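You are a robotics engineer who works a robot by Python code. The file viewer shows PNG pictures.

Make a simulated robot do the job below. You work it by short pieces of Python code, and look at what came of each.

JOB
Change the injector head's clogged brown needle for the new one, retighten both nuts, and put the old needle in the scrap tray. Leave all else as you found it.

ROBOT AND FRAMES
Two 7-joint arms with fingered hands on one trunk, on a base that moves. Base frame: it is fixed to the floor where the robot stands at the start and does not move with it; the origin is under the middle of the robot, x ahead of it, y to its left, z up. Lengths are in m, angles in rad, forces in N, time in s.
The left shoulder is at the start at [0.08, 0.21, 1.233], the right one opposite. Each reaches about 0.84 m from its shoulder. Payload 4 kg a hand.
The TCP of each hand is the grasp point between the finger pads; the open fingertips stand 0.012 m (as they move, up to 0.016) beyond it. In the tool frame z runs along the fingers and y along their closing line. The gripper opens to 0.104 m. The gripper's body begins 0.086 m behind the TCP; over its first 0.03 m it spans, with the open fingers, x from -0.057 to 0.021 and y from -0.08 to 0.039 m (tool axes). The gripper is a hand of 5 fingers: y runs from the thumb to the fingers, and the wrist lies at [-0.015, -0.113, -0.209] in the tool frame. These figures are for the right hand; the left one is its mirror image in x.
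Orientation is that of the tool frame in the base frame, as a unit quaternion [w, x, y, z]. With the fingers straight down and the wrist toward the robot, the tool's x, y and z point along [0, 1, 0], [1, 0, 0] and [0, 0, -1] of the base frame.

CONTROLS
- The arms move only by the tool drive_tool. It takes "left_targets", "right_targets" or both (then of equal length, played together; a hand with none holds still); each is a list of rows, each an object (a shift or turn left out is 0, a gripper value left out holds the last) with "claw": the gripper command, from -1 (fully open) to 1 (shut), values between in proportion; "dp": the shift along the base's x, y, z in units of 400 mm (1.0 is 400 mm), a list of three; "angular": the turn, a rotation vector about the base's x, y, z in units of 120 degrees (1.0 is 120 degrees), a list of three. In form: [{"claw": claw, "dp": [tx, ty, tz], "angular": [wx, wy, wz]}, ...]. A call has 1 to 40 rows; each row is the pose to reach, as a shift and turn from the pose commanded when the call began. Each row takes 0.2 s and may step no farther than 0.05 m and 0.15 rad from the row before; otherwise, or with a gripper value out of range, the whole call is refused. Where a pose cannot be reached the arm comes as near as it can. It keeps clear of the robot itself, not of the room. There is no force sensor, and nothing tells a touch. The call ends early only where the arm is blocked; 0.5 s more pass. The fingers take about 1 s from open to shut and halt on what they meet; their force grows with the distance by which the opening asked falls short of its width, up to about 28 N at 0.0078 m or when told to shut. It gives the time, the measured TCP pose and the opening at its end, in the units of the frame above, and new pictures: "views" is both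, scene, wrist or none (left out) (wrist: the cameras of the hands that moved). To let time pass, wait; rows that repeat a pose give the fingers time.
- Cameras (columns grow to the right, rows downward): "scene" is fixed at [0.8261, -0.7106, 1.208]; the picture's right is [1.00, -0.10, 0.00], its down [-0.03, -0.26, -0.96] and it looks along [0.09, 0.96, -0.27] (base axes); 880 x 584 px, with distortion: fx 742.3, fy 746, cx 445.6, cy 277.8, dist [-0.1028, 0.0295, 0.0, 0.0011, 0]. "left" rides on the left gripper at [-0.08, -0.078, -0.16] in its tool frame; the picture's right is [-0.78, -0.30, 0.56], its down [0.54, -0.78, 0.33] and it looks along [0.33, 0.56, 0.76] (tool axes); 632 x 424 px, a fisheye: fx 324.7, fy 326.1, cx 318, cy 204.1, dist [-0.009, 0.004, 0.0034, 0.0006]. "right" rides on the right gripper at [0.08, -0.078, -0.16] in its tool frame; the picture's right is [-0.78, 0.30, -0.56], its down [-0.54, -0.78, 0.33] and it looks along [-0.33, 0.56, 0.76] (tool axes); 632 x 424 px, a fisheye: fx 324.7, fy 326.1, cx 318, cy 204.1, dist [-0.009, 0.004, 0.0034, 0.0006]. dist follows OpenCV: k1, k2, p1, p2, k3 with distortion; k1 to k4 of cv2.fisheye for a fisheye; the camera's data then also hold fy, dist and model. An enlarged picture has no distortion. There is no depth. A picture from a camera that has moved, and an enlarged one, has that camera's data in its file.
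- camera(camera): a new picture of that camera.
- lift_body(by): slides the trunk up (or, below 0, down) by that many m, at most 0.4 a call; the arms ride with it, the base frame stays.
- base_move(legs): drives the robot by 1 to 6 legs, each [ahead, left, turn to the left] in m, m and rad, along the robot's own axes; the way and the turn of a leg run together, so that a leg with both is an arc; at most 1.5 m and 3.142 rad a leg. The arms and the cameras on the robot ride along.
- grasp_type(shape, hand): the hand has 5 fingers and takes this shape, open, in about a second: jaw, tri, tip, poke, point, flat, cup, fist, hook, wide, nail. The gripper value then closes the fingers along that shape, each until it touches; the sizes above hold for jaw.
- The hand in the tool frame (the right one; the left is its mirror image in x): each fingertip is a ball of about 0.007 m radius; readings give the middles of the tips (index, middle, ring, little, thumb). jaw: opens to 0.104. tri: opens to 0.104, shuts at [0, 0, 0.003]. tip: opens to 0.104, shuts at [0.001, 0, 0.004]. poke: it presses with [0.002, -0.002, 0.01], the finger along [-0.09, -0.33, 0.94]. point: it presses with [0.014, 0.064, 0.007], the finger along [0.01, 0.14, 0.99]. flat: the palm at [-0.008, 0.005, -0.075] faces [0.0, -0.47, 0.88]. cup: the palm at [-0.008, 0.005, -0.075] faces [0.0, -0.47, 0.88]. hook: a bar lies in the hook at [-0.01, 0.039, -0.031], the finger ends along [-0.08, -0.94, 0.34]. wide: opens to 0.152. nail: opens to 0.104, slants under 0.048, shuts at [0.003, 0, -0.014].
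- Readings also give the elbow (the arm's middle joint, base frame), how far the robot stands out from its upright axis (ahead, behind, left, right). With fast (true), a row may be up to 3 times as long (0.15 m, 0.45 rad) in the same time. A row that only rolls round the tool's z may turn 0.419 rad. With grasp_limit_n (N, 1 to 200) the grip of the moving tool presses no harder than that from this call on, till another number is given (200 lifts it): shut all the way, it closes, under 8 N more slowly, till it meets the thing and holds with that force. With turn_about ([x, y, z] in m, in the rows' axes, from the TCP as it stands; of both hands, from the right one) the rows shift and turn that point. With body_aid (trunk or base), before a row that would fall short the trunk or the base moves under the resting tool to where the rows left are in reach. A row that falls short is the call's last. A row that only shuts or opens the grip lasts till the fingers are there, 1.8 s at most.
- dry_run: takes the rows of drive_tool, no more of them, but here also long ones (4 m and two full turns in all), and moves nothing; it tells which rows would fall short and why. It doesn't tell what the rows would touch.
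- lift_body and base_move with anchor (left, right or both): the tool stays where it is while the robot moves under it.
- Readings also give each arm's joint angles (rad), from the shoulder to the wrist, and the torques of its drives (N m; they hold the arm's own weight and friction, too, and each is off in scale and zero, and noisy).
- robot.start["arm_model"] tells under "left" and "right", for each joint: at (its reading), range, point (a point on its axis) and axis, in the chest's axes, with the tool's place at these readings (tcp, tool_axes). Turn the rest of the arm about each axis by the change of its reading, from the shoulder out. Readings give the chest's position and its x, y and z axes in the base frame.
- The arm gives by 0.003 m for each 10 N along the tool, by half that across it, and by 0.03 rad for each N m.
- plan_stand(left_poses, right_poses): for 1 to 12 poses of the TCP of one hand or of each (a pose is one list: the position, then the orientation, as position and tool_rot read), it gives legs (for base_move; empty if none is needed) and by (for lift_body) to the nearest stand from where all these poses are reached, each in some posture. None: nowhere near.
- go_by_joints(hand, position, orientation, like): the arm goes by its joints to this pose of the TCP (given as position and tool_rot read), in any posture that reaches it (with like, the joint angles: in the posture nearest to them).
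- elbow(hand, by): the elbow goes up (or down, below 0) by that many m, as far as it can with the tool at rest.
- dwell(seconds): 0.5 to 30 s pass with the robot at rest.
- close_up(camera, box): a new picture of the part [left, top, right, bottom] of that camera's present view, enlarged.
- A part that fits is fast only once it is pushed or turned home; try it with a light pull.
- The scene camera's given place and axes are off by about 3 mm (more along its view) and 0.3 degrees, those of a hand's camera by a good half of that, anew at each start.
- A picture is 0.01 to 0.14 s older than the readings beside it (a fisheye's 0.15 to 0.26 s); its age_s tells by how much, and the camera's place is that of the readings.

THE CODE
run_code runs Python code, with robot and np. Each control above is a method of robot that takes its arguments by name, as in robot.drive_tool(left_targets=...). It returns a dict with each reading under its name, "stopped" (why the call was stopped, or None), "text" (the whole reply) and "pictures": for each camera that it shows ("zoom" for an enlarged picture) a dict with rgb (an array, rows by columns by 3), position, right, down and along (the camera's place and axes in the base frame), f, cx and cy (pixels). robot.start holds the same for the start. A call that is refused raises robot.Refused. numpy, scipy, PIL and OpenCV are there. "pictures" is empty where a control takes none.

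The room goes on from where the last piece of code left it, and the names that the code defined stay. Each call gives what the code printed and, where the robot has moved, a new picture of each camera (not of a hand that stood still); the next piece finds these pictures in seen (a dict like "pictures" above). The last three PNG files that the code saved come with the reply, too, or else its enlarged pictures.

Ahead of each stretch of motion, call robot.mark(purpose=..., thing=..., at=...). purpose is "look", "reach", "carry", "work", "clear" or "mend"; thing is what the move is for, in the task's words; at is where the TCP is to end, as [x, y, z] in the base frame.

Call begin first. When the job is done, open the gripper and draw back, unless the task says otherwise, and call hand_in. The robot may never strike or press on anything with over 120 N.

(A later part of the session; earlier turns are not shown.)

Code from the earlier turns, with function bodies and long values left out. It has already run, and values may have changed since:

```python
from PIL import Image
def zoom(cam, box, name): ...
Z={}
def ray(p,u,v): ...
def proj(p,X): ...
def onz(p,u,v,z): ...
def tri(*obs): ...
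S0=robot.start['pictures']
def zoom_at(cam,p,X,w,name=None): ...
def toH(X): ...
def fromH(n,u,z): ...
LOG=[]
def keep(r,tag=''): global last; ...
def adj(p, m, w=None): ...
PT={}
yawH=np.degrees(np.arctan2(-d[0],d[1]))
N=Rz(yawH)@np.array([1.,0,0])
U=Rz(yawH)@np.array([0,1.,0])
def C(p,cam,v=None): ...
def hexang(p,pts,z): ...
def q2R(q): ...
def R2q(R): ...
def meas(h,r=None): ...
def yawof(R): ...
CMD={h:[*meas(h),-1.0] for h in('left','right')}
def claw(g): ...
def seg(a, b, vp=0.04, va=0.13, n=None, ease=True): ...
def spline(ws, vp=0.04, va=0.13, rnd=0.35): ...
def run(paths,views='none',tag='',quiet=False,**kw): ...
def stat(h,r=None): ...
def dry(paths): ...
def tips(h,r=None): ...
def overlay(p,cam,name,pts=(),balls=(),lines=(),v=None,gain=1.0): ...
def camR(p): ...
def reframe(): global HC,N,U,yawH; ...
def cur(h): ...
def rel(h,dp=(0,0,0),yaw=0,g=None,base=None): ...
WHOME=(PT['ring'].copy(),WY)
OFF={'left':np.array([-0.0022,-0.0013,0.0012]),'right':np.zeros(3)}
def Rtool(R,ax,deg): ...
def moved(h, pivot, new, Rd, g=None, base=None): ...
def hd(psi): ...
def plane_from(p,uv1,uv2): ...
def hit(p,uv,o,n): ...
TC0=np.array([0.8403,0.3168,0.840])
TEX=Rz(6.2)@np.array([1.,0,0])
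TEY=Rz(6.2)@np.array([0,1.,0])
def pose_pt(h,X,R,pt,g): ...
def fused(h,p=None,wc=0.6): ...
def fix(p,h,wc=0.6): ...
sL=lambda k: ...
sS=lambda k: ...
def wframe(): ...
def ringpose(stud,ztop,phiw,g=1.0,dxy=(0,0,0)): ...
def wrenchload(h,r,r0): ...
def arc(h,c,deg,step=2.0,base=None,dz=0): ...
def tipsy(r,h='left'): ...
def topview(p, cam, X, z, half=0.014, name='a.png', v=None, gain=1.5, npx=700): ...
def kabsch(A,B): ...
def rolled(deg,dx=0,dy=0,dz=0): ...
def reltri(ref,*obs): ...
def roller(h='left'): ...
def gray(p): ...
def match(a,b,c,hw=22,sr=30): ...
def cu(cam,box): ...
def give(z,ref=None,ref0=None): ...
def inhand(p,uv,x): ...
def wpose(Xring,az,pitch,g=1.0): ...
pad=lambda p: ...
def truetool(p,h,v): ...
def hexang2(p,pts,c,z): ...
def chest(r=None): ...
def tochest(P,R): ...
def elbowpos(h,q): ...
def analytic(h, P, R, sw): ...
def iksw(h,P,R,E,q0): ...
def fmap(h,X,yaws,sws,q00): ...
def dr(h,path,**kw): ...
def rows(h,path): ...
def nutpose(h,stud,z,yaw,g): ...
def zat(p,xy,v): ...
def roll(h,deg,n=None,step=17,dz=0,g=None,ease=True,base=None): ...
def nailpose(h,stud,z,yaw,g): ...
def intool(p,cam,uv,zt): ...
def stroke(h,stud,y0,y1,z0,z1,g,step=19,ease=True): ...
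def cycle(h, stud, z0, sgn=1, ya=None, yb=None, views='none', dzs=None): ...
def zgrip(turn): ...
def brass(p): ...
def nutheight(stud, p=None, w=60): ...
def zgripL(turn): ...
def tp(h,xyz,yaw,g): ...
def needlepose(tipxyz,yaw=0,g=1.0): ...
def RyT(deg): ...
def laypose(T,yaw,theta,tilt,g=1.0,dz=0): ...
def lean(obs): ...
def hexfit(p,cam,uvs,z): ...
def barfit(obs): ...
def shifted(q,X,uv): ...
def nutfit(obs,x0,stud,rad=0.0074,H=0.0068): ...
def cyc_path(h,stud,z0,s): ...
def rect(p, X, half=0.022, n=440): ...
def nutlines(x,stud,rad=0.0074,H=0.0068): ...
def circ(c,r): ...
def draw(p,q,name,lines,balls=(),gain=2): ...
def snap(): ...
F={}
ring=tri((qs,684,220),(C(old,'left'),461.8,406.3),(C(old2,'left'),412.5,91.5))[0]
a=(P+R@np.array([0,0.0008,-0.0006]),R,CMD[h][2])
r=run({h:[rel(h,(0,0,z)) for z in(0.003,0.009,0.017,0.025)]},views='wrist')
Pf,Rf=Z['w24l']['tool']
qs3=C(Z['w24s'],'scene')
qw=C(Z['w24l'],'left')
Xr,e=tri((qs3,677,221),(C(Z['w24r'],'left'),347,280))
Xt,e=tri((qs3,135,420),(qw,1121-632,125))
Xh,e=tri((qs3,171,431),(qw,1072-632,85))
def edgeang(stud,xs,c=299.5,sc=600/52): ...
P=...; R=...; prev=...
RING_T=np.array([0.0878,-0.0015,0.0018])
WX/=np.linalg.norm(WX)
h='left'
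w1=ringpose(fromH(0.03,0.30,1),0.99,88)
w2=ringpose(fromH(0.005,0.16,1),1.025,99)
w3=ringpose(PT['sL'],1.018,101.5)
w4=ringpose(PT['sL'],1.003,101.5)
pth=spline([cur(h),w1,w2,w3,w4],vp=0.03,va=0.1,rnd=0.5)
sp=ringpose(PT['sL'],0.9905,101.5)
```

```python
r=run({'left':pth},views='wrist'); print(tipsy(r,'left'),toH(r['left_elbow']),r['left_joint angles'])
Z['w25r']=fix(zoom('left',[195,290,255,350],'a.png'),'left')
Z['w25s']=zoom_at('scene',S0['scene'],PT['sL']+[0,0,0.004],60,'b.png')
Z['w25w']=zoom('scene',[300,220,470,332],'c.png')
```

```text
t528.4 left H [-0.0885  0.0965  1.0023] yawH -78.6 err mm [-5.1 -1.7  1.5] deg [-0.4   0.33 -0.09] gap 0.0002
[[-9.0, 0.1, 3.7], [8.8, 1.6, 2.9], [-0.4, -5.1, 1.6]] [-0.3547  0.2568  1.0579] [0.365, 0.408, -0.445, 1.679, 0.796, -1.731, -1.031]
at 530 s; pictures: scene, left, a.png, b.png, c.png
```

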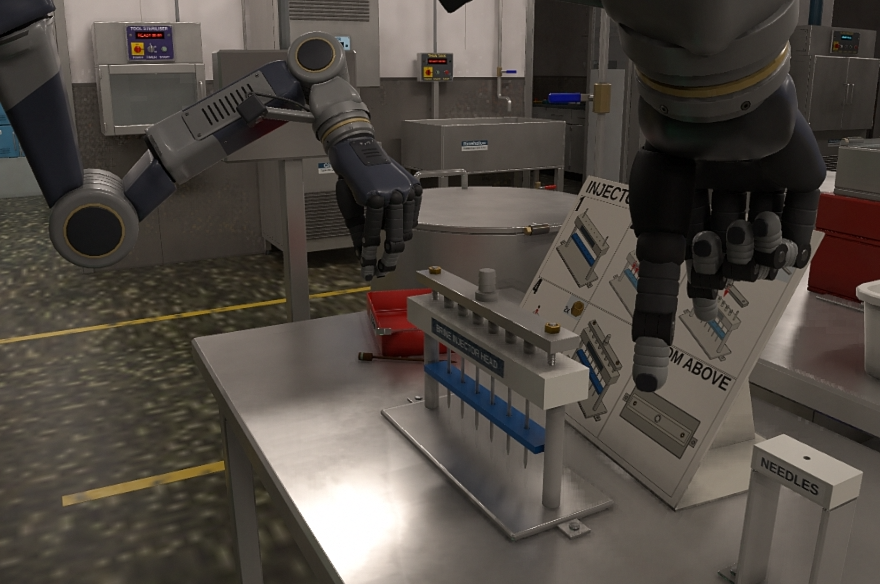

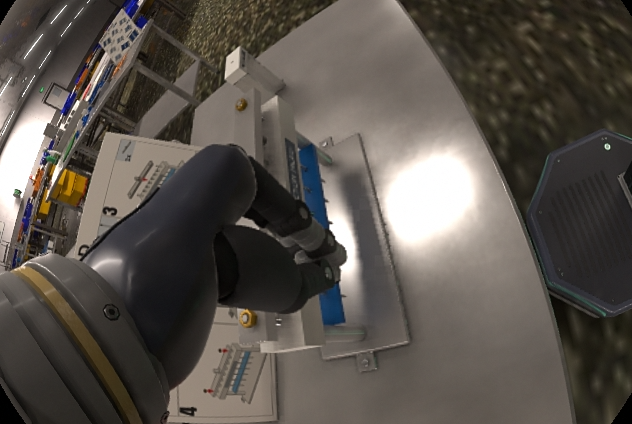

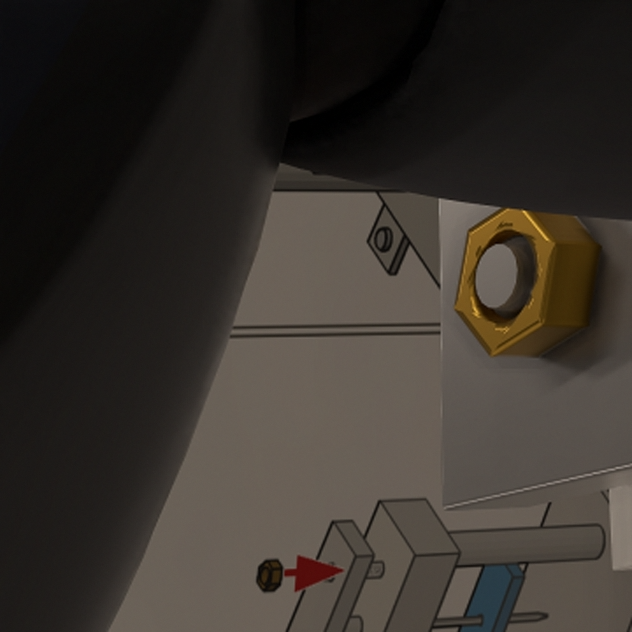

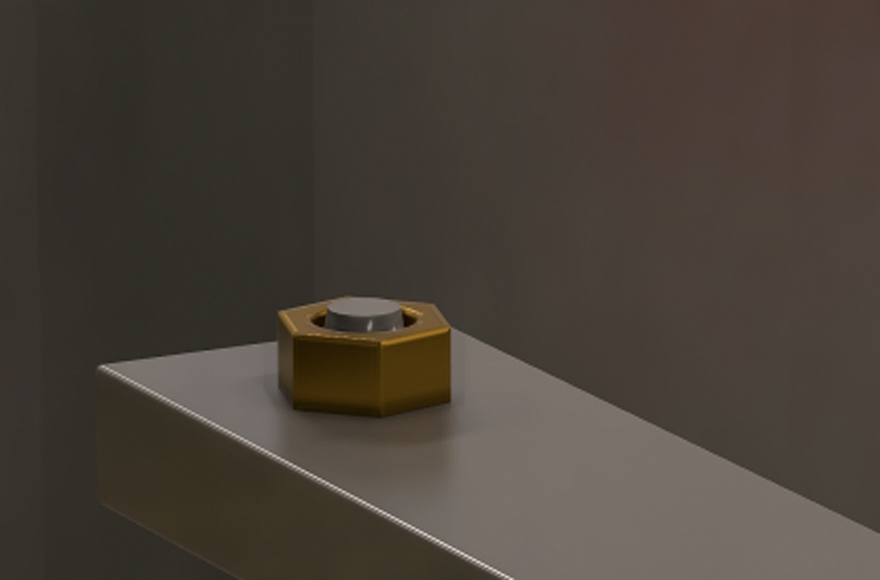

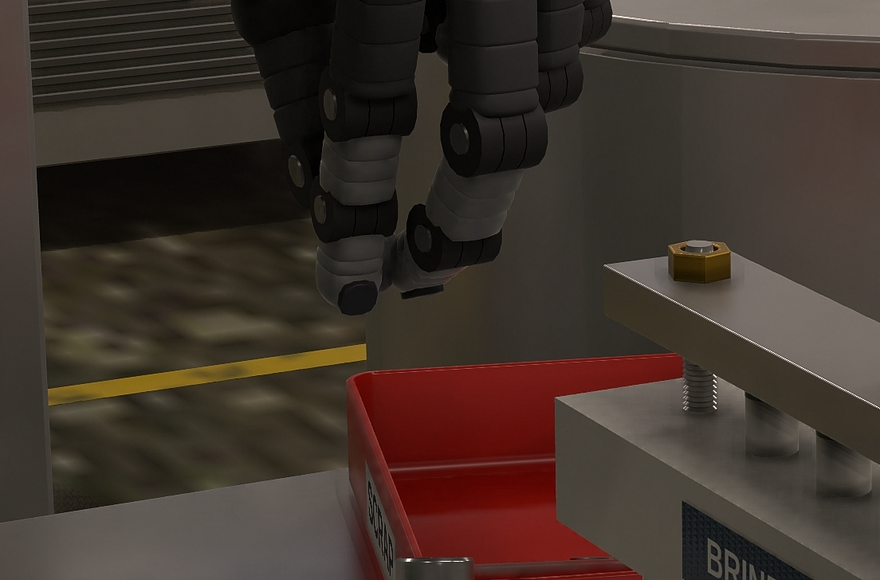

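```python
Z['x1s']=zoom('scene',[340,280,500,386],'a.png')
Z['x1r']=fix(zoom('right',[0,0,160,110],'b.png'),'right')
r=robot.camera(camera='left'); Image.fromarray(r['pictures']['left']['rgb']).save('c.png')
```

```text
at 533 s; pictures: a.png, b.png, c.png
```

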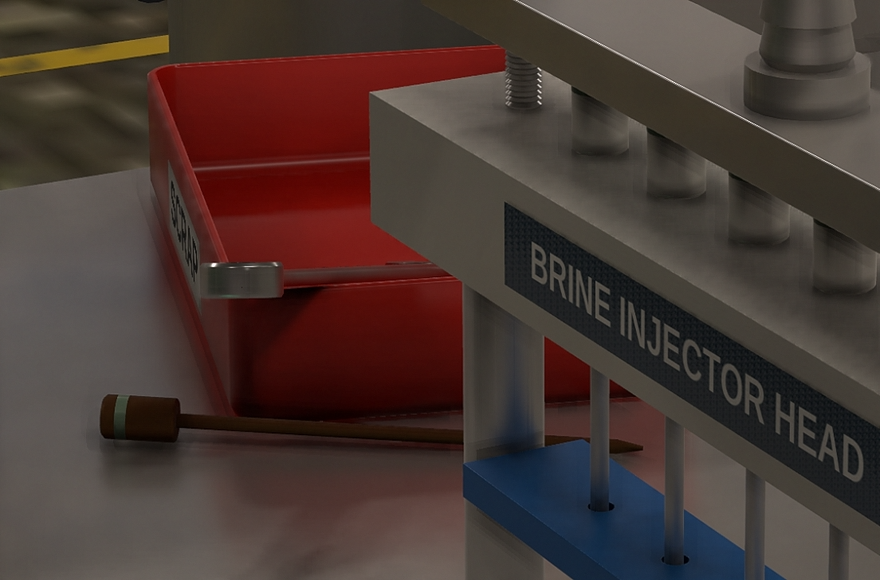

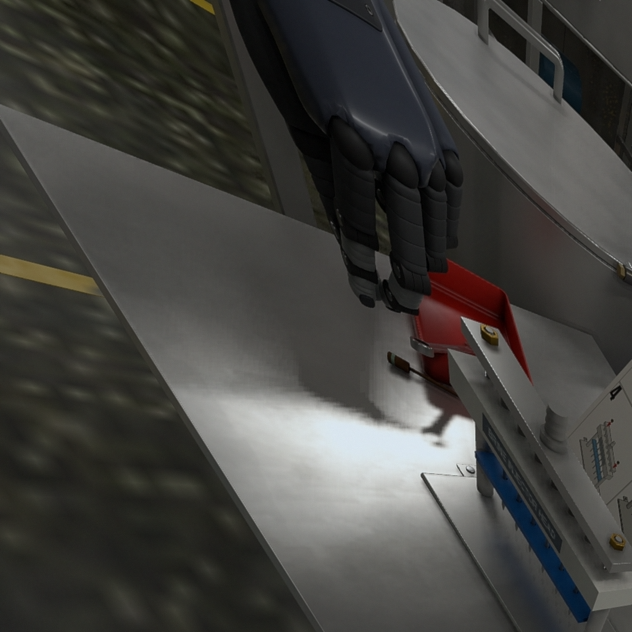

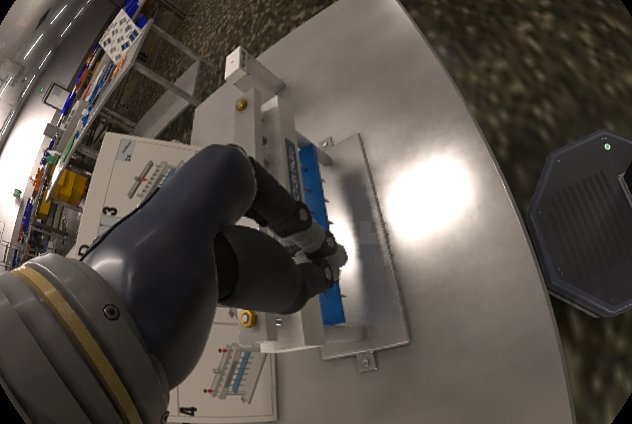

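```python
h='left'
robot.mark(purpose='mend',thing='wrench (fell onto the scrap tray)',at=[float(v) for v in fromH(0.07,0.31,0.97)])
g=claw(0.06)
pth=spline([cur(h),tp(h,fromH(-0.05,0.22,1.02),-76,g),tp(h,fromH(0.07,0.31,0.97),-70,g)],vp=0.04,rnd=0.5)
print(len(pth),dr(h,pth))
r=run({h:pth},views='wrist')
Z['x2w']=fix(r['pictures']['left'],'left')
Z['x2l']=fix(zoom('left',[280,170,520,410],'a.png'),'left')
```

```text
10 every row is in reach
t535.3 left H [0.0685 0.311  0.971 ] yawH -70.0 err mm [-4.2 -0.7  2.3] deg [-0.26  0.02  0.  ] gap 0.0587
at 535 s; pictures: scene, left, a.png
```

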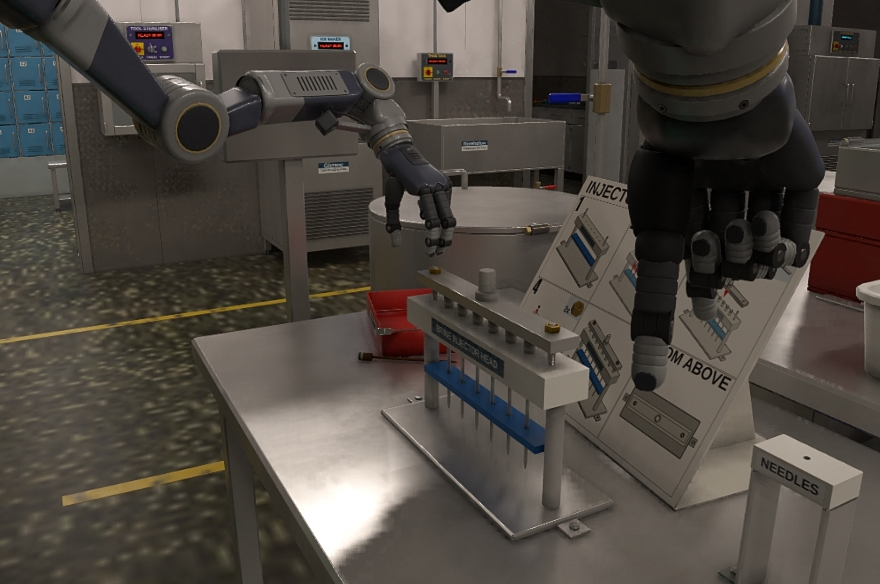

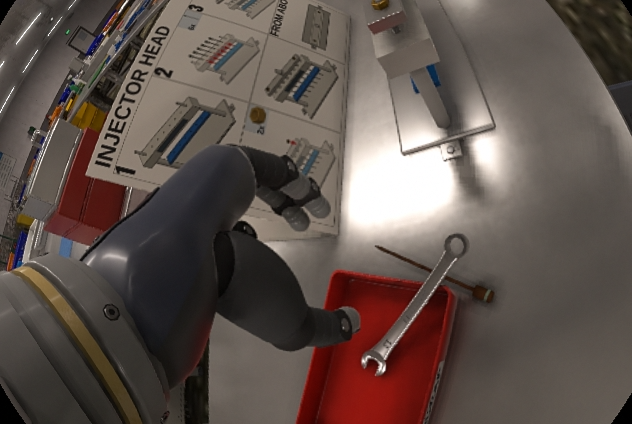

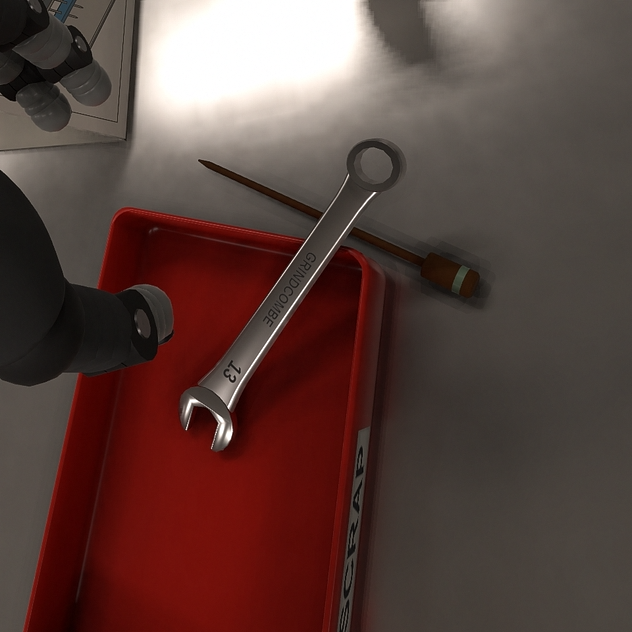

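```python
Z['x2a']=fix(zoom('left',[420,225,490,295],'a.png'),'left')
Z['x2b']=fix(zoom('left',[345,320,415,390],'b.png'),'left')
Z['x2s']=zoom('scene',[368,312,432,354],'c.png')
ql=C(Z['x2l'],'left'); qs=C(Z['x1s'],'scene')
X,e=tri((ql,375,165),(qs,242,265)); print('ring',X,toH(X),e)
for nm,uv,z in(('tip a',(184,428),0.808),('tip b',(214,449),0.808),('throat',(206,405),0.813),('tray c1',(115,209),0.84),('tray c2',(380,255),0.84),('tray e',(343,600),0.84),('ndl tip',(198,160),0.8),('ndl head',(476,286),0.8055)):
    Y=onz(ql,*uv,z); print(nm,Y,toH(Y))
print(TC0,TEX,TEY)
```

```text
ring [0.8408 0.2831 0.8593] [0.0068 0.287  0.8593] [0.0002, 0.0002]
tip a [0.9106 0.4224 0.808 ] [0.1248 0.3888 0.808 ]
tip b [0.8936 0.4242 0.808 ] [0.1097 0.3971 0.808 ]
throat [0.9009 0.4067 0.813 ] [0.1098 0.3781 0.813 ]
tray c1 [0.9661 0.3316 0.84  ] [0.1413 0.2837 0.84  ]
tray c2 [0.8354 0.3161 0.84  ] [0.0146 0.3195 0.84  ]
tray e [0.8225 0.4395 0.84  ] [0.0499 0.4385 0.84  ]
ndl tip [0.9475 0.2903 0.8   ] [0.1082 0.2527 0.8   ]
ndl head [0.8038 0.3154 0.8055] [-0.0149  0.3311  0.8055]
[0.8403 0.3168 0.84  ] [0.9942 0.108  0.    ] [-0.108   0.9942  0.    ]
at 538 s; pictures: a.png, b.png, c.png
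```

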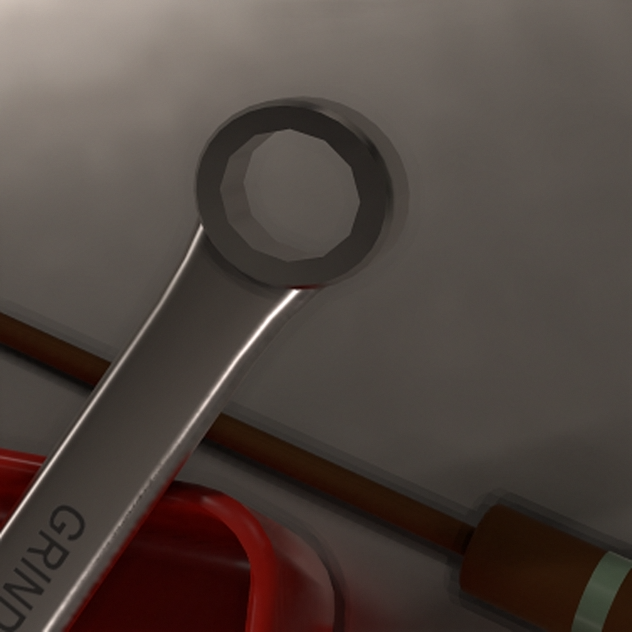

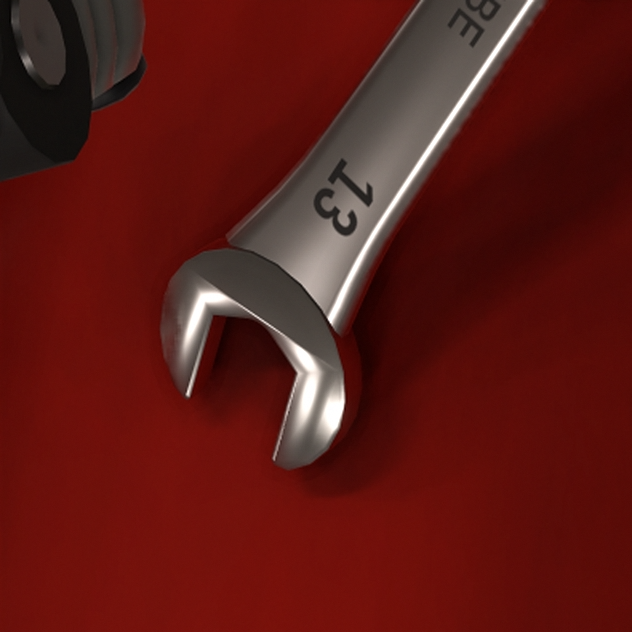

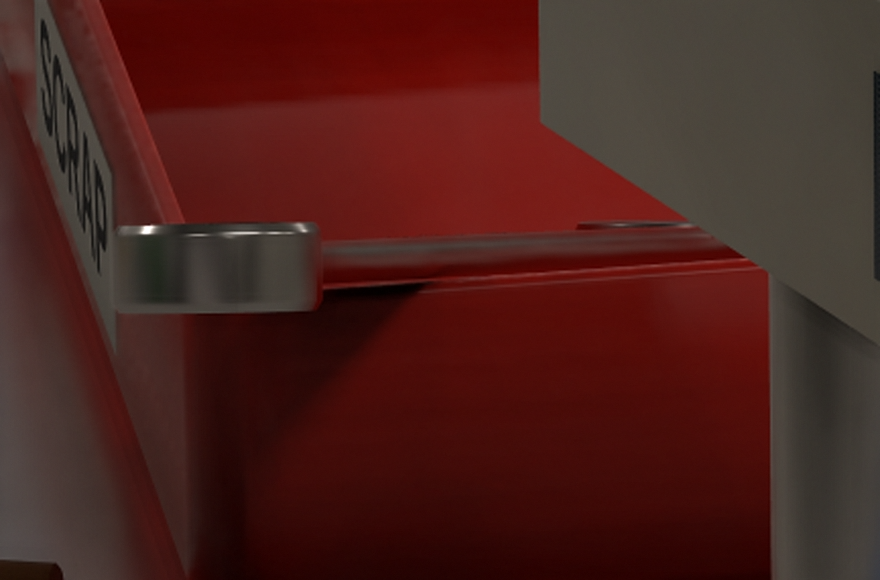

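```python
qa=C(Z['x2a'],'left'); qb=C(Z['x2b'],'left'); qs=C(Z['x2s'],'scene')
RX,e=tri((qa,291,195),(qs,217,226)); print('ring',RX,e)
n1=np.cross(ray(qs,120,228)[1],ray(qs,640,223)[1]); n1/=np.linalg.norm(n1); n1*=np.sign(n1[2]); print('scene plane',n1)
def onplane(q,uv,X0,n):
    o,d=ray(q,*uv); return o+d*((X0-o)@n)/(d@n)
for off in(0,-0.001,-0.002):
    X0=RX+off*n1
    t1=onplane(qb,(211,317),X0,n1); t2=onplane(qb,(299,374),X0,n1); a=onplane(qb,(188,398),X0,n1); b=onplane(qb,(275,461),X0,n1)
    h1=onplane(qb,(228,239),X0,n1); h2=onplane(qb,(333,327),X0,n1)
    print(off,'throat',t1,t2,'tips',a,b,'dist thr',np.linalg.norm(t1-RX),np.linalg.norm(t2-RX),'h',np.linalg.norm(h1-RX),np.linalg.norm(h2-RX),np.linalg.norm(h1-h2))
print('old model: thrF',np.linalg.norm(F['thrF']-ring),'hN',np.linalg.norm(F['hN']-ring),'tipF',np.linalg.norm(F['tipF']-ring),np.linalg.norm(F['tipN']-ring),'new tips',np.linalg.norm(a-RX),np.linalg.norm(b-RX))
hm=(onplane(qb,(228,239),RX-0.002*n1,n1)+onplane(qb,(333,327),RX-0.002*n1,n1))/2
ax=hm-(RX-0.002*n1); ax/=np.linalg.norm(ax); n2=np.cross(TEX,ax); n2/=np.linalg.norm(n2); n2*=np.sign(n2[2]); print('axis',ax,'rim plane',n2)
def grippose(RX,ax,nn,back=0.0,g=1.0,dist=0.0885):
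    z=-nn; x=ax-(ax@z)*z; x/=np.linalg.norm(x); y=np.cross(z,x); R=np.c_[x,y,z]
    return (RX-R@np.array([-dist,-0.0005,-0.0011])-back*z-OFF['left'],R,g)
G=grippose(RX,ax,n1); print(toH(G[0]),yawof(G[1])-yawH)
print(robot.dry_run(left_targets=rows('left',[grippose(RX,ax,n1,0.04),G]))['text'])
```

```text
ring [0.841  0.2833 0.8597] [0.0002, 0.0002]
scene plane [0.0269 0.3272 0.9446]
0 throat [0.9065 0.4095 0.8141] [0.8922 0.4109 0.8141] tips [0.9085 0.422  0.8098] [0.8941 0.4238 0.8095] dist thr 0.14935784670396837 0.1448843399183836 h 0.13798524380588728 0.13520220550705664 0.017869760887005762
-0.001 throat [0.907  0.4098 0.813 ] [0.8926 0.4112 0.8129] tips [0.909  0.4223 0.8086] [0.8945 0.4242 0.8083] dist thr 0.1501684273609542 0.14566183340753316 h 0.13875921836542215 0.13594325020440037 0.01793586876944795
-0.002 throat [0.9075 0.4101 0.8118] [0.8931 0.4114 0.8117] tips [0.9095 0.4226 0.8074] [0.8949 0.4245 0.8071] dist thr 0.15098578103311197 0.1464463660727298 h 0.139540501143345 0.13669183864708126 0.01800197665189024
old model: thrF 0.14592268071221834 hN 0.13965472300783194 tipF 0.15967847691236037 0.1631226010573696 new tips 0.16388725211996674 0.1600943456283885
axis [ 0.4122  0.8572 -0.3087] rim plane [-0.0386  0.3549  0.9341]
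[0.0727 0.3425 0.8302] -46.142175087531314
left hand would fall short: row 1, 2 (row 1: joint 4 at its end (1 is at the shoulder); short by 0.054 m and 0.244 rad; the last pose is in reach with the trunk moved by -0.15 m; with body_aid the robot looks for a place from which the rows are in reach)
left fingertips at the last pose, as now bent (base frame): [[0.907, 0.335, 0.834], [0.915, 0.35, 0.829], [0.883, 0.401, 0.874], [0.887, 0.413, 0.878], [0.843, 0.373, 0.824]]
at 540 s; pictures: scene
```

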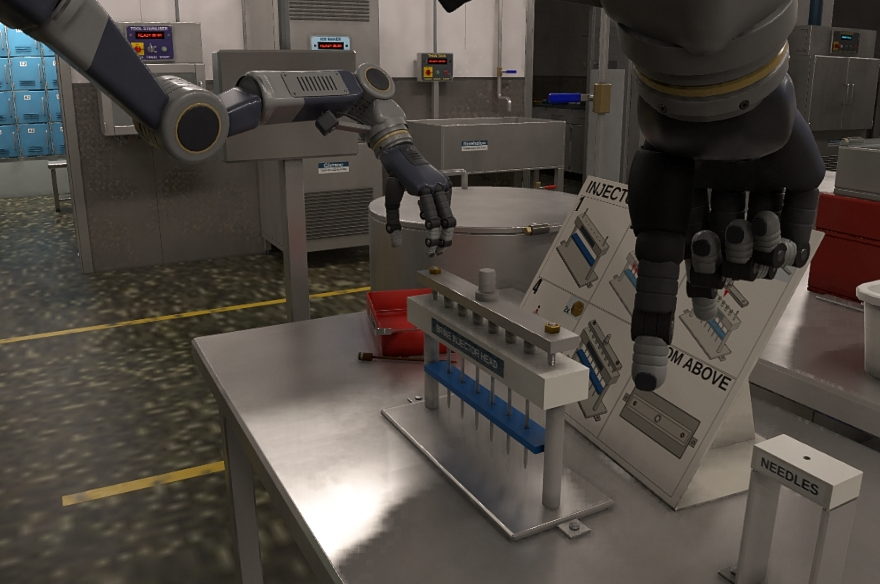

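```python
RING_T=np.array([-0.0885,-0.0005,-0.0011]); WX=np.array([-1.,0,0]); WROLL=0
h='left'
for pL,eL,pR,eR in((41.5,-30,74.5,30),(71.5,0,104.5,30)):
    a=ringpose(PT['sL'],0.9905,pL); b=ringpose(PT['sR'],0.9905,pR)
    way=[tp(h,fromH(0.02,0.27,1.02),-20,1),ringpose(PT['sL'],1.02,pL),a]+arc(h,PT['sL'],eL-pL,step=15,base=a)+[ringpose(PT['sL'],1.03,eL),ringpose(fromH(-0.03,0,1),1.04,55),ringpose(PT['sR'],1.02,pR),b]+arc(h,PT['sR'],eR-pR,step=15,base=b)
    print(pL,pR,yawof(a[1])-yawH,len(way),robot.dry_run(left_targets=rows(h,way))['text'])
print(WHOME if 'WHOME' in globals() else None)
```

```text
41.5 74.5 41.500000000000014 15 every row is in reach
left fingertips at the last pose, as now bent (base frame): [[0.948, -0.013, 0.985], [0.934, -0.002, 0.985], [0.894, -0.027, 1.044], [0.885, -0.021, 1.051], [0.895, -0.067, 0.986]]
71.5 104.5 71.50000000000001 17 left hand would fall short: row 11, 12 (row 11: joint 4 at its end (1 is at the shoulder); short by 0.007 m and 0.035 rad; another posture of the arm reaches the last pose; with body_aid the robot looks for a place from which the rows are in reach)
left fingertips at the last pose, as now bent (base frame): [[0.948, -0.013, 0.985], [0.934, -0.002, 0.985], [0.894, -0.027, 1.044], [0.885, -0.021, 1.051], [0.895, -0.067, 0.986]]
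(array([0.7873, 0.0624, 0.8083]), 29.0)
at 543 s; pictures: scene
```

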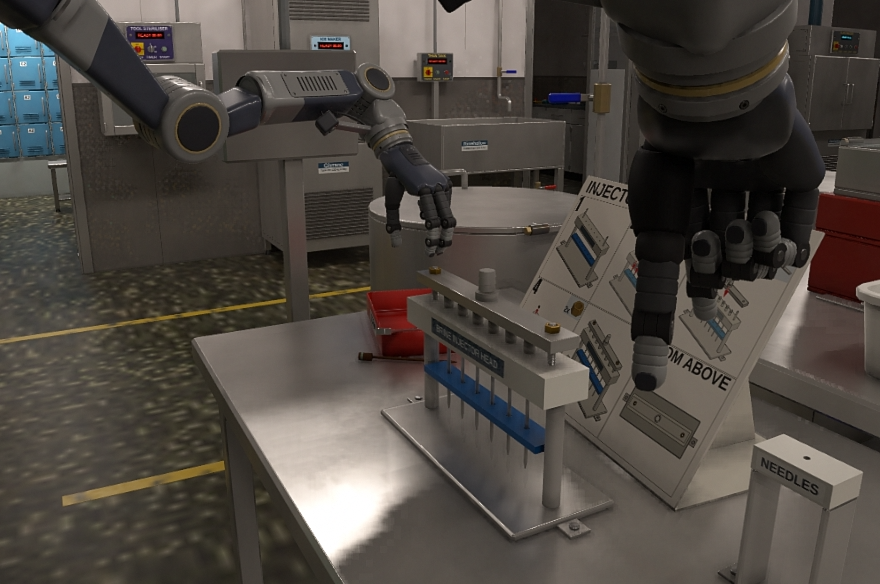

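```python
h='left'
r=keep(robot.lift_body(by=-0.18,anchor='both')); print(r['stopped'],r['chest position']); stat('left'); stat('right')
nn=(n1+n2)/2; nn/=np.linalg.norm(nn)
Hv=grippose(RX,ax,nn,0.035,claw(0.034))
pth=spline([cur(h),grippose(RX,ax,nn,0.08,claw(0.04)),Hv],vp=0.03,va=0.1)
print(len(pth),robot.dry_run(left_targets=rows(h,pth+[grippose(RX,ax,nn)]))['text'])
```

```text
None [0.4526, -0.1853, 1.2286]
t546.9 left H [0.0685 0.311  0.9713] yawH -70.0 err mm [-4.2 -0.7  2.6] deg [-0.26  0.02  0.  ] gap 0.0587
t546.9 right H [-0.1086 -0.3698  1.0797] yawH 30.0 err mm [-0.6 -0.2 -0.1] deg [ 0.14 -0.29 -0.01] gap 0.095
9 every row is in reach
left fingertips at the last pose, as now bent (base frame): [[0.907, 0.335, 0.836], [0.915, 0.35, 0.831], [0.881, 0.401, 0.875], [0.884, 0.413, 0.878], [0.843, 0.372, 0.823]]
at 547 s; pictures: scene
```

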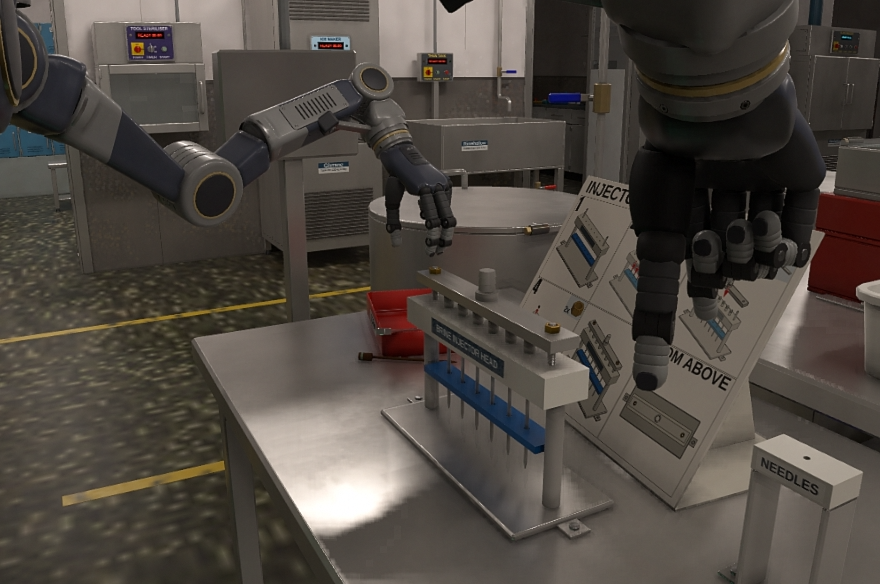

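```python
print(last['text'][:300])
r=run({'left':pth},views='wrist'); print(r['left_joint angles'],r['chest position'],tipsy(r,'left'))
Z['x3w']=fix(r['pictures']['left'],'left')
q=C(Z['x3w'],'left')
Z['x3a']=fix(zoom_at('left',q,RX,70,'a.png'),'left')
Z['x3b']=fix(zoom('left',[240,190,460,410],'b.png'),'left')
Z['x3s']=zoom('scene',[360,280,450,340],'c.png')
```

```text
time: 546.9
left_position: [0.8885, 0.3289, 0.9713]
left_tool_rot: [0.002, 0.932, 0.363, -0.001]
left_finger_gap: 0.0587
left_shape: tri
left_fingertips: [[-0.0091, 0.0373, 0.0038], [0.0092, 0.0368, 0.0037], [0.0244, -0.0073, -0.0551], [0.0362, -0.0088, -0.0613], [0.0, -0.0371, 0.0028]]
left_joint a
t551.6 left H [0.0726 0.3537 0.8653] yawH -45.6 err mm [-4.2 -1.7  2.2] deg [-0.04 -0.12 -0.06] gap 0.0342
[0.586, 1.168, -0.138, 0.169, 0.977, -1.492, -1.396] [0.4525, -0.185, 1.2286] [[-8.5, 23.3, 3.8], [8.7, 23.6, 3.6], [0.5, -25.1, 2.7]]
at 553 s; pictures: scene, left, a.png, b.png, c.png
```

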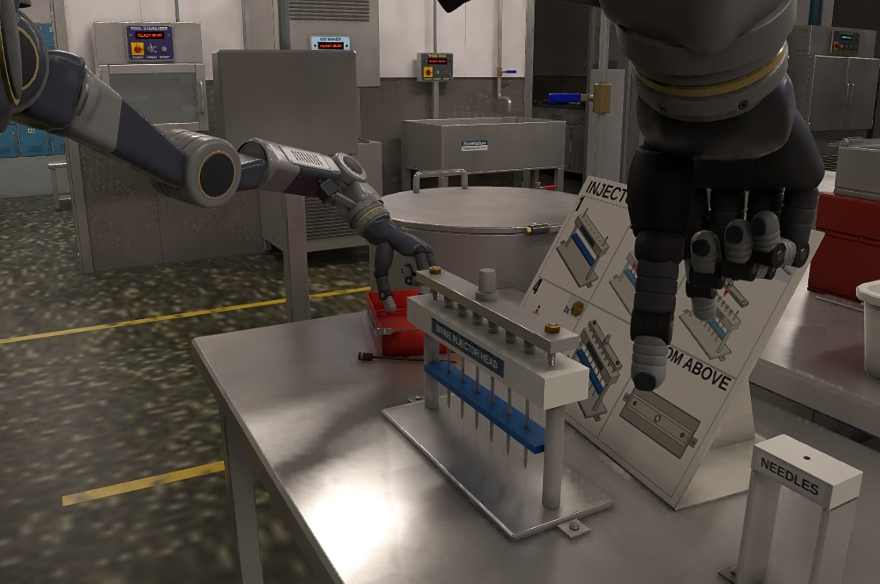

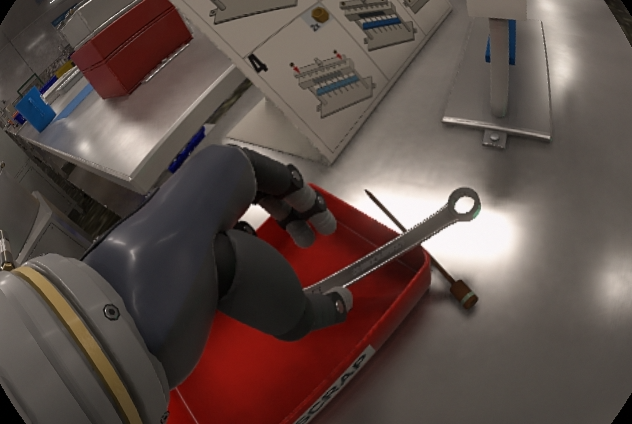

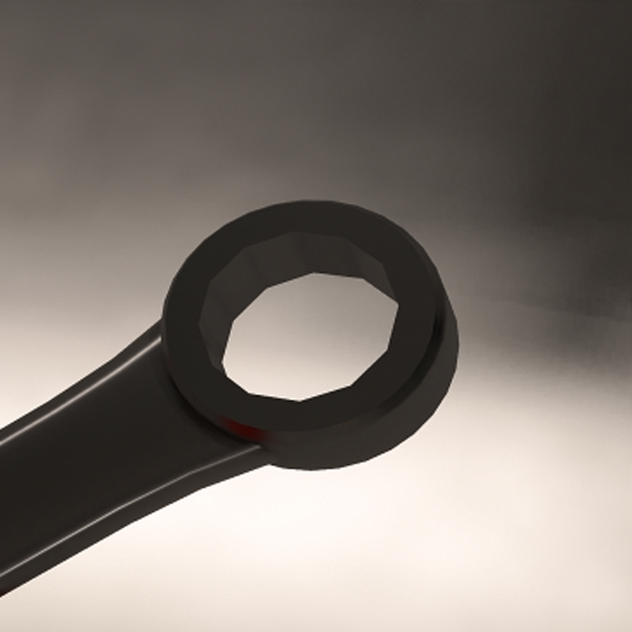

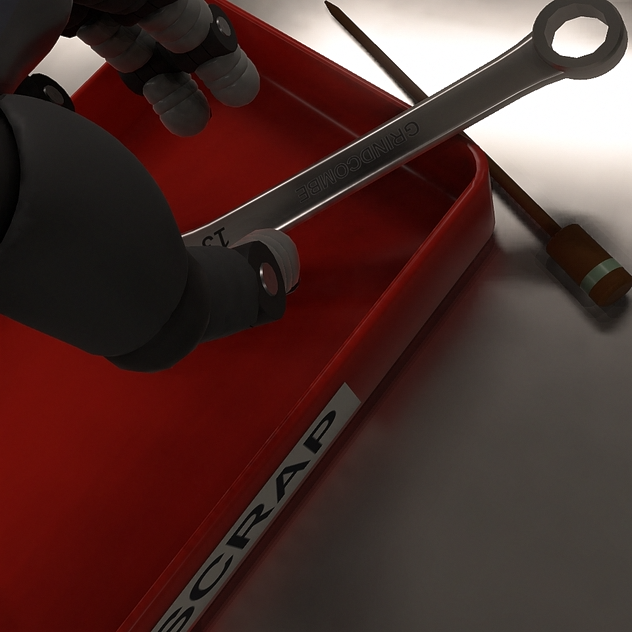

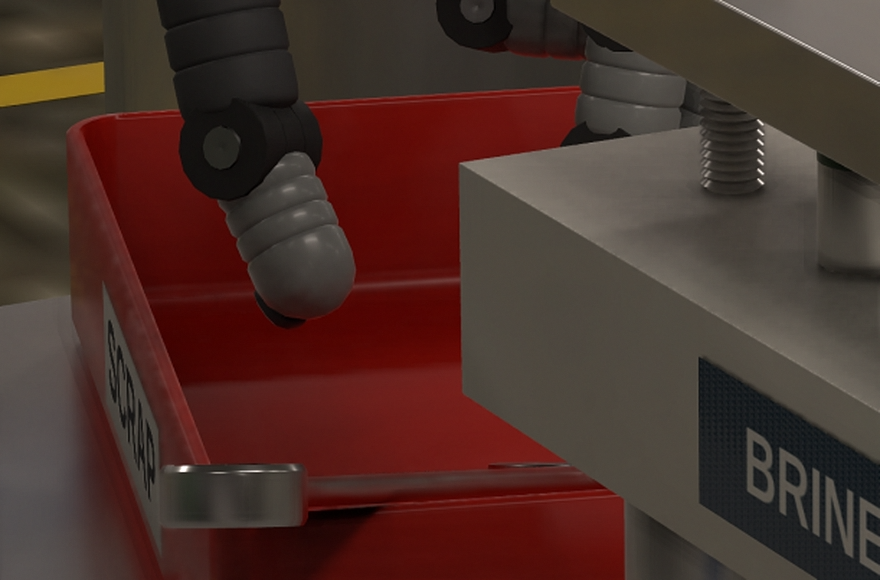

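```python
h='left'; Pf,Rf=Z['x3a']['tool']
X,e=tri((C(Z['x3a'],'left'),297,317),(C(Z['x2s'],'scene'),217,226)); rt=Rf.T@(X-Pf); print('ring',X,e,'tool',np.round(rt*1000,1))
e=[intool(Z['x3b'],'left',uv,0.0361) for uv in((420,103),(225,216))]+[intool(Z['x3b'],'left',uv,0.0405) for uv in((470,126),(290,226))]; print(np.round(np.array(e)*1000,1).tolist())
print('normal in tool',np.round(np.degrees(Rf.T@n1)[:2],1),np.round(np.degrees(Rf.T@n2)[:2],1))
# old needle clearance is not at stake here; plane of the wrench as seen now
qs=C(Z['x3s'],'scene'); T=Pf+Rf@np.array([0.0003,-0.0251,0.0027]); print('thumb predicted',proj(qs,T),'mid-plane under thumb',proj(qs,T+Rf[:,2]*0.0354))
```

```text
ring [0.8408 0.2832 0.8597] [0.0001, 0.0001] tool [-88.3  -0.4  34.1]
[[-44.6, 4.7, 36.1], [24.8, 4.9, 36.1], [-52.7, -6.3, 40.5], [7.5, -6.3, 40.5]]
normal in tool [0.  2.1] [ 0. -2.]
thumb predicted [307.5124 273.6346] mid-plane under thumb [316.1223 496.9682]
at 553 s; pictures: none, as the robot has not moved
```

```python
h='left'; P,R,g0=CMD[h]; g=claw(0.026)
G=(P+R@np.array([0,0,0.0349]),R,g)
r=run({h:seg(cur(h),G,n=6)},views='wrist'); print(r['left_joint angles'],tipsy(r,h))
Z['x4s']=zoom('scene',[360,280,450,340],'c.png')
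Z['x4b']=fix(zoom('left',[270,140,510,380],'b.png'),'left')
Z['x4a']=fix(zoom('left',[425,145,495,215],'a.png'),'left')
```

```text
t556.3 left H [0.0698 0.3429 0.8319] yawH -45.6 err mm [-2.8 -0.7  1.6] deg [-0.04 -0.12 -0.06] gap 0.0236
[0.569, 1.14, -0.127, 0.108, 0.979, -1.429, -1.457] [[-9.6, 17.1, 4.5], [8.6, 17.6, 3.3], [-0.9, -15.0, 1.3]]
at 558 s; pictures: scene, left, c.png, b.png, a.png
```

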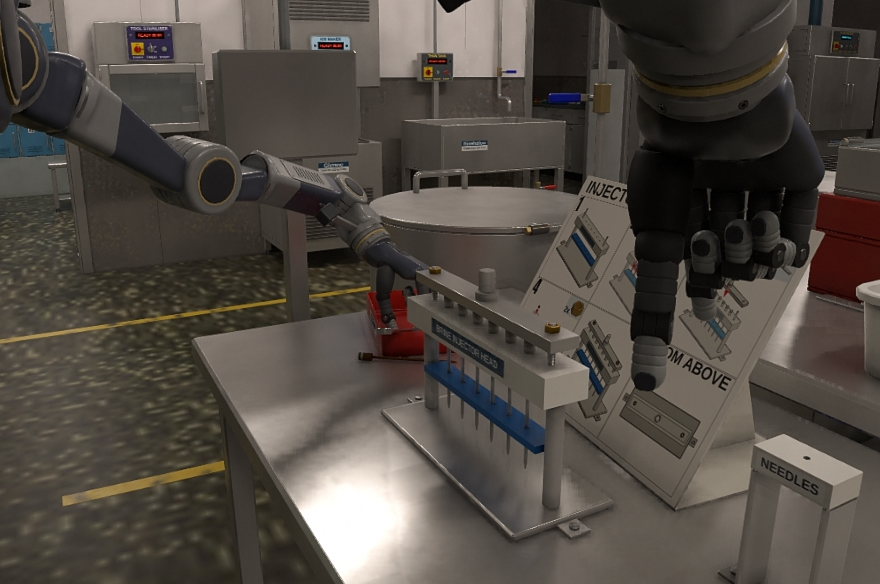

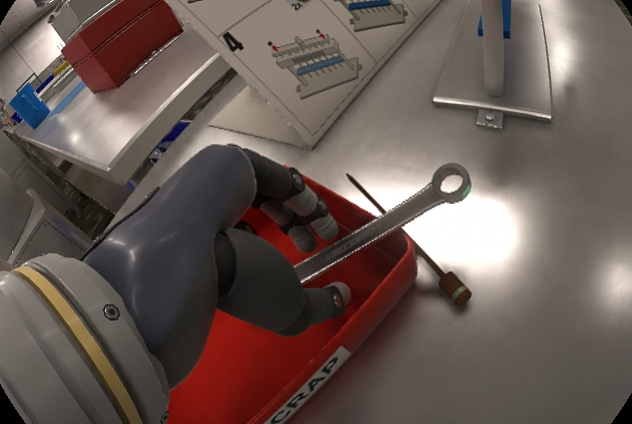

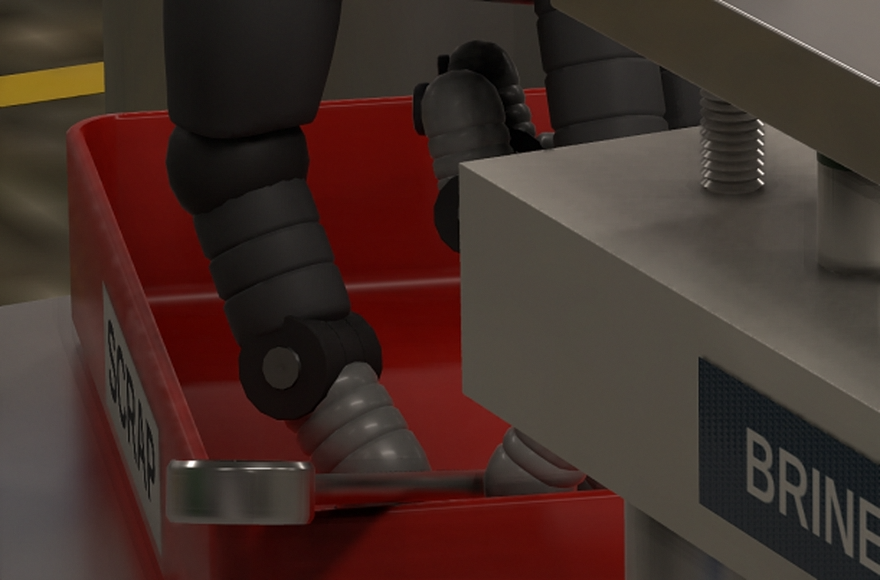

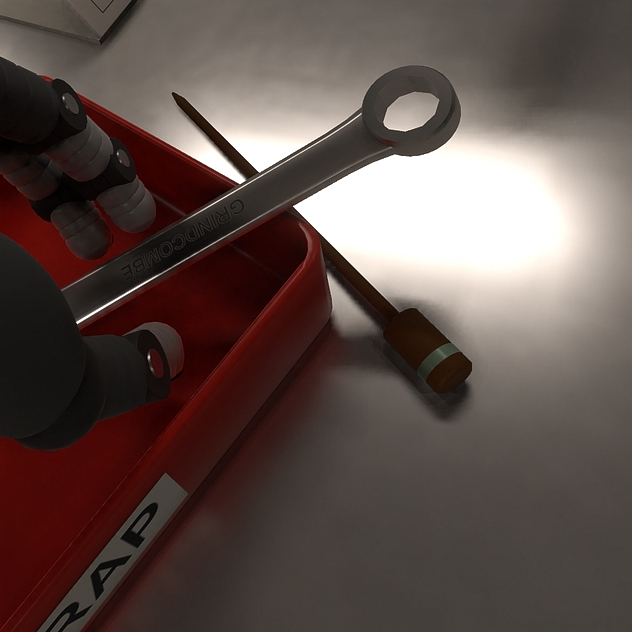

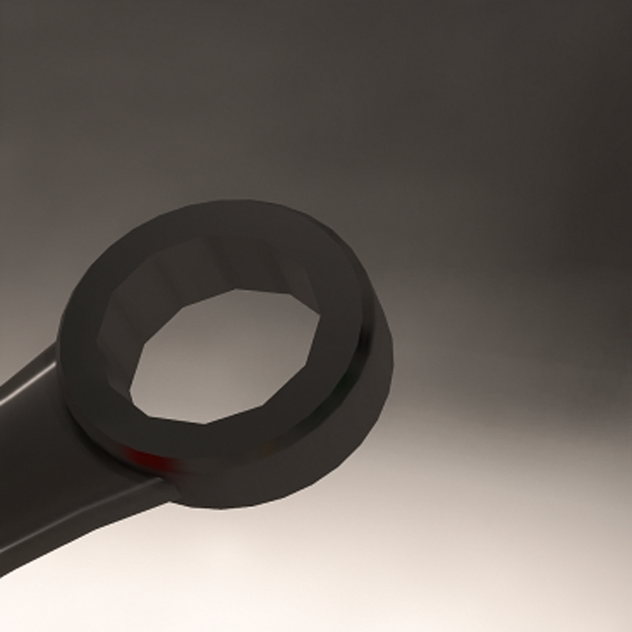

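```python
h='left'; P,R,_=CMD[h]
Pf,Rf=Z['x4a']['tool']
X,e=tri((C(Z['x4a'],'left'),208,330),(C(Z['x4s'],'scene'),240,462)); print('ring before',X,e,'tool',np.round(Rf.T@(X-Pf)*1000,1))
r=run({h:[(P,R,1.0)]},grasp_limit_n=7.5); print(tipsy(r,h))
a=cu('left',[270,140,510,380]); Z['x5b']=fix(a,'left')
r=run({h:[(P-R[:,2]*z*0.5+[0,0,z*0.5],R,1.0) for z in(0.003,0.009,0.016,0.022)]}); print(tipsy(r,h))
Z['x6b']=fix(cu('left',[270,140,510,380]),'left')
Image.fromarray(np.hstack([Z['x5b']['rgb'],Z['x6b']['rgb']])).save('b.png')
Z['x6s']=zoom('scene',[360,280,450,340],'c.png')
Z['x6a']=fix(zoom('left',[425,145,495,215],'a.png'),'left')
```

```text
ring before [0.8417 0.2842 0.86  ] [0.0002, 0.0002] tool [-87.2   0.2  -1.5]
t560.7 left H [0.0699 0.3432 0.8322] yawH -45.6 err mm [-2.9 -0.4  1.9] deg [-0.04 -0.12 -0.06] gap 0.0095
[[-9.2, 11.8, 4.1], [7.8, 12.6, 3.7], [0.5, -14.5, 3.4]]
t562.1 left H [0.0709 0.3458 0.8536] yawH -45.6 err mm [-2.9 -1.4  2. ] deg [ 0.05 -0.05 -0.07] gap 0.0085
[[-8.7, 11.7, 3.4], [8.5, 12.0, 4.4], [0.1, -12.0, 3.2]]
at 564 s; pictures: scene, left, b.png, c.png, a.png
```

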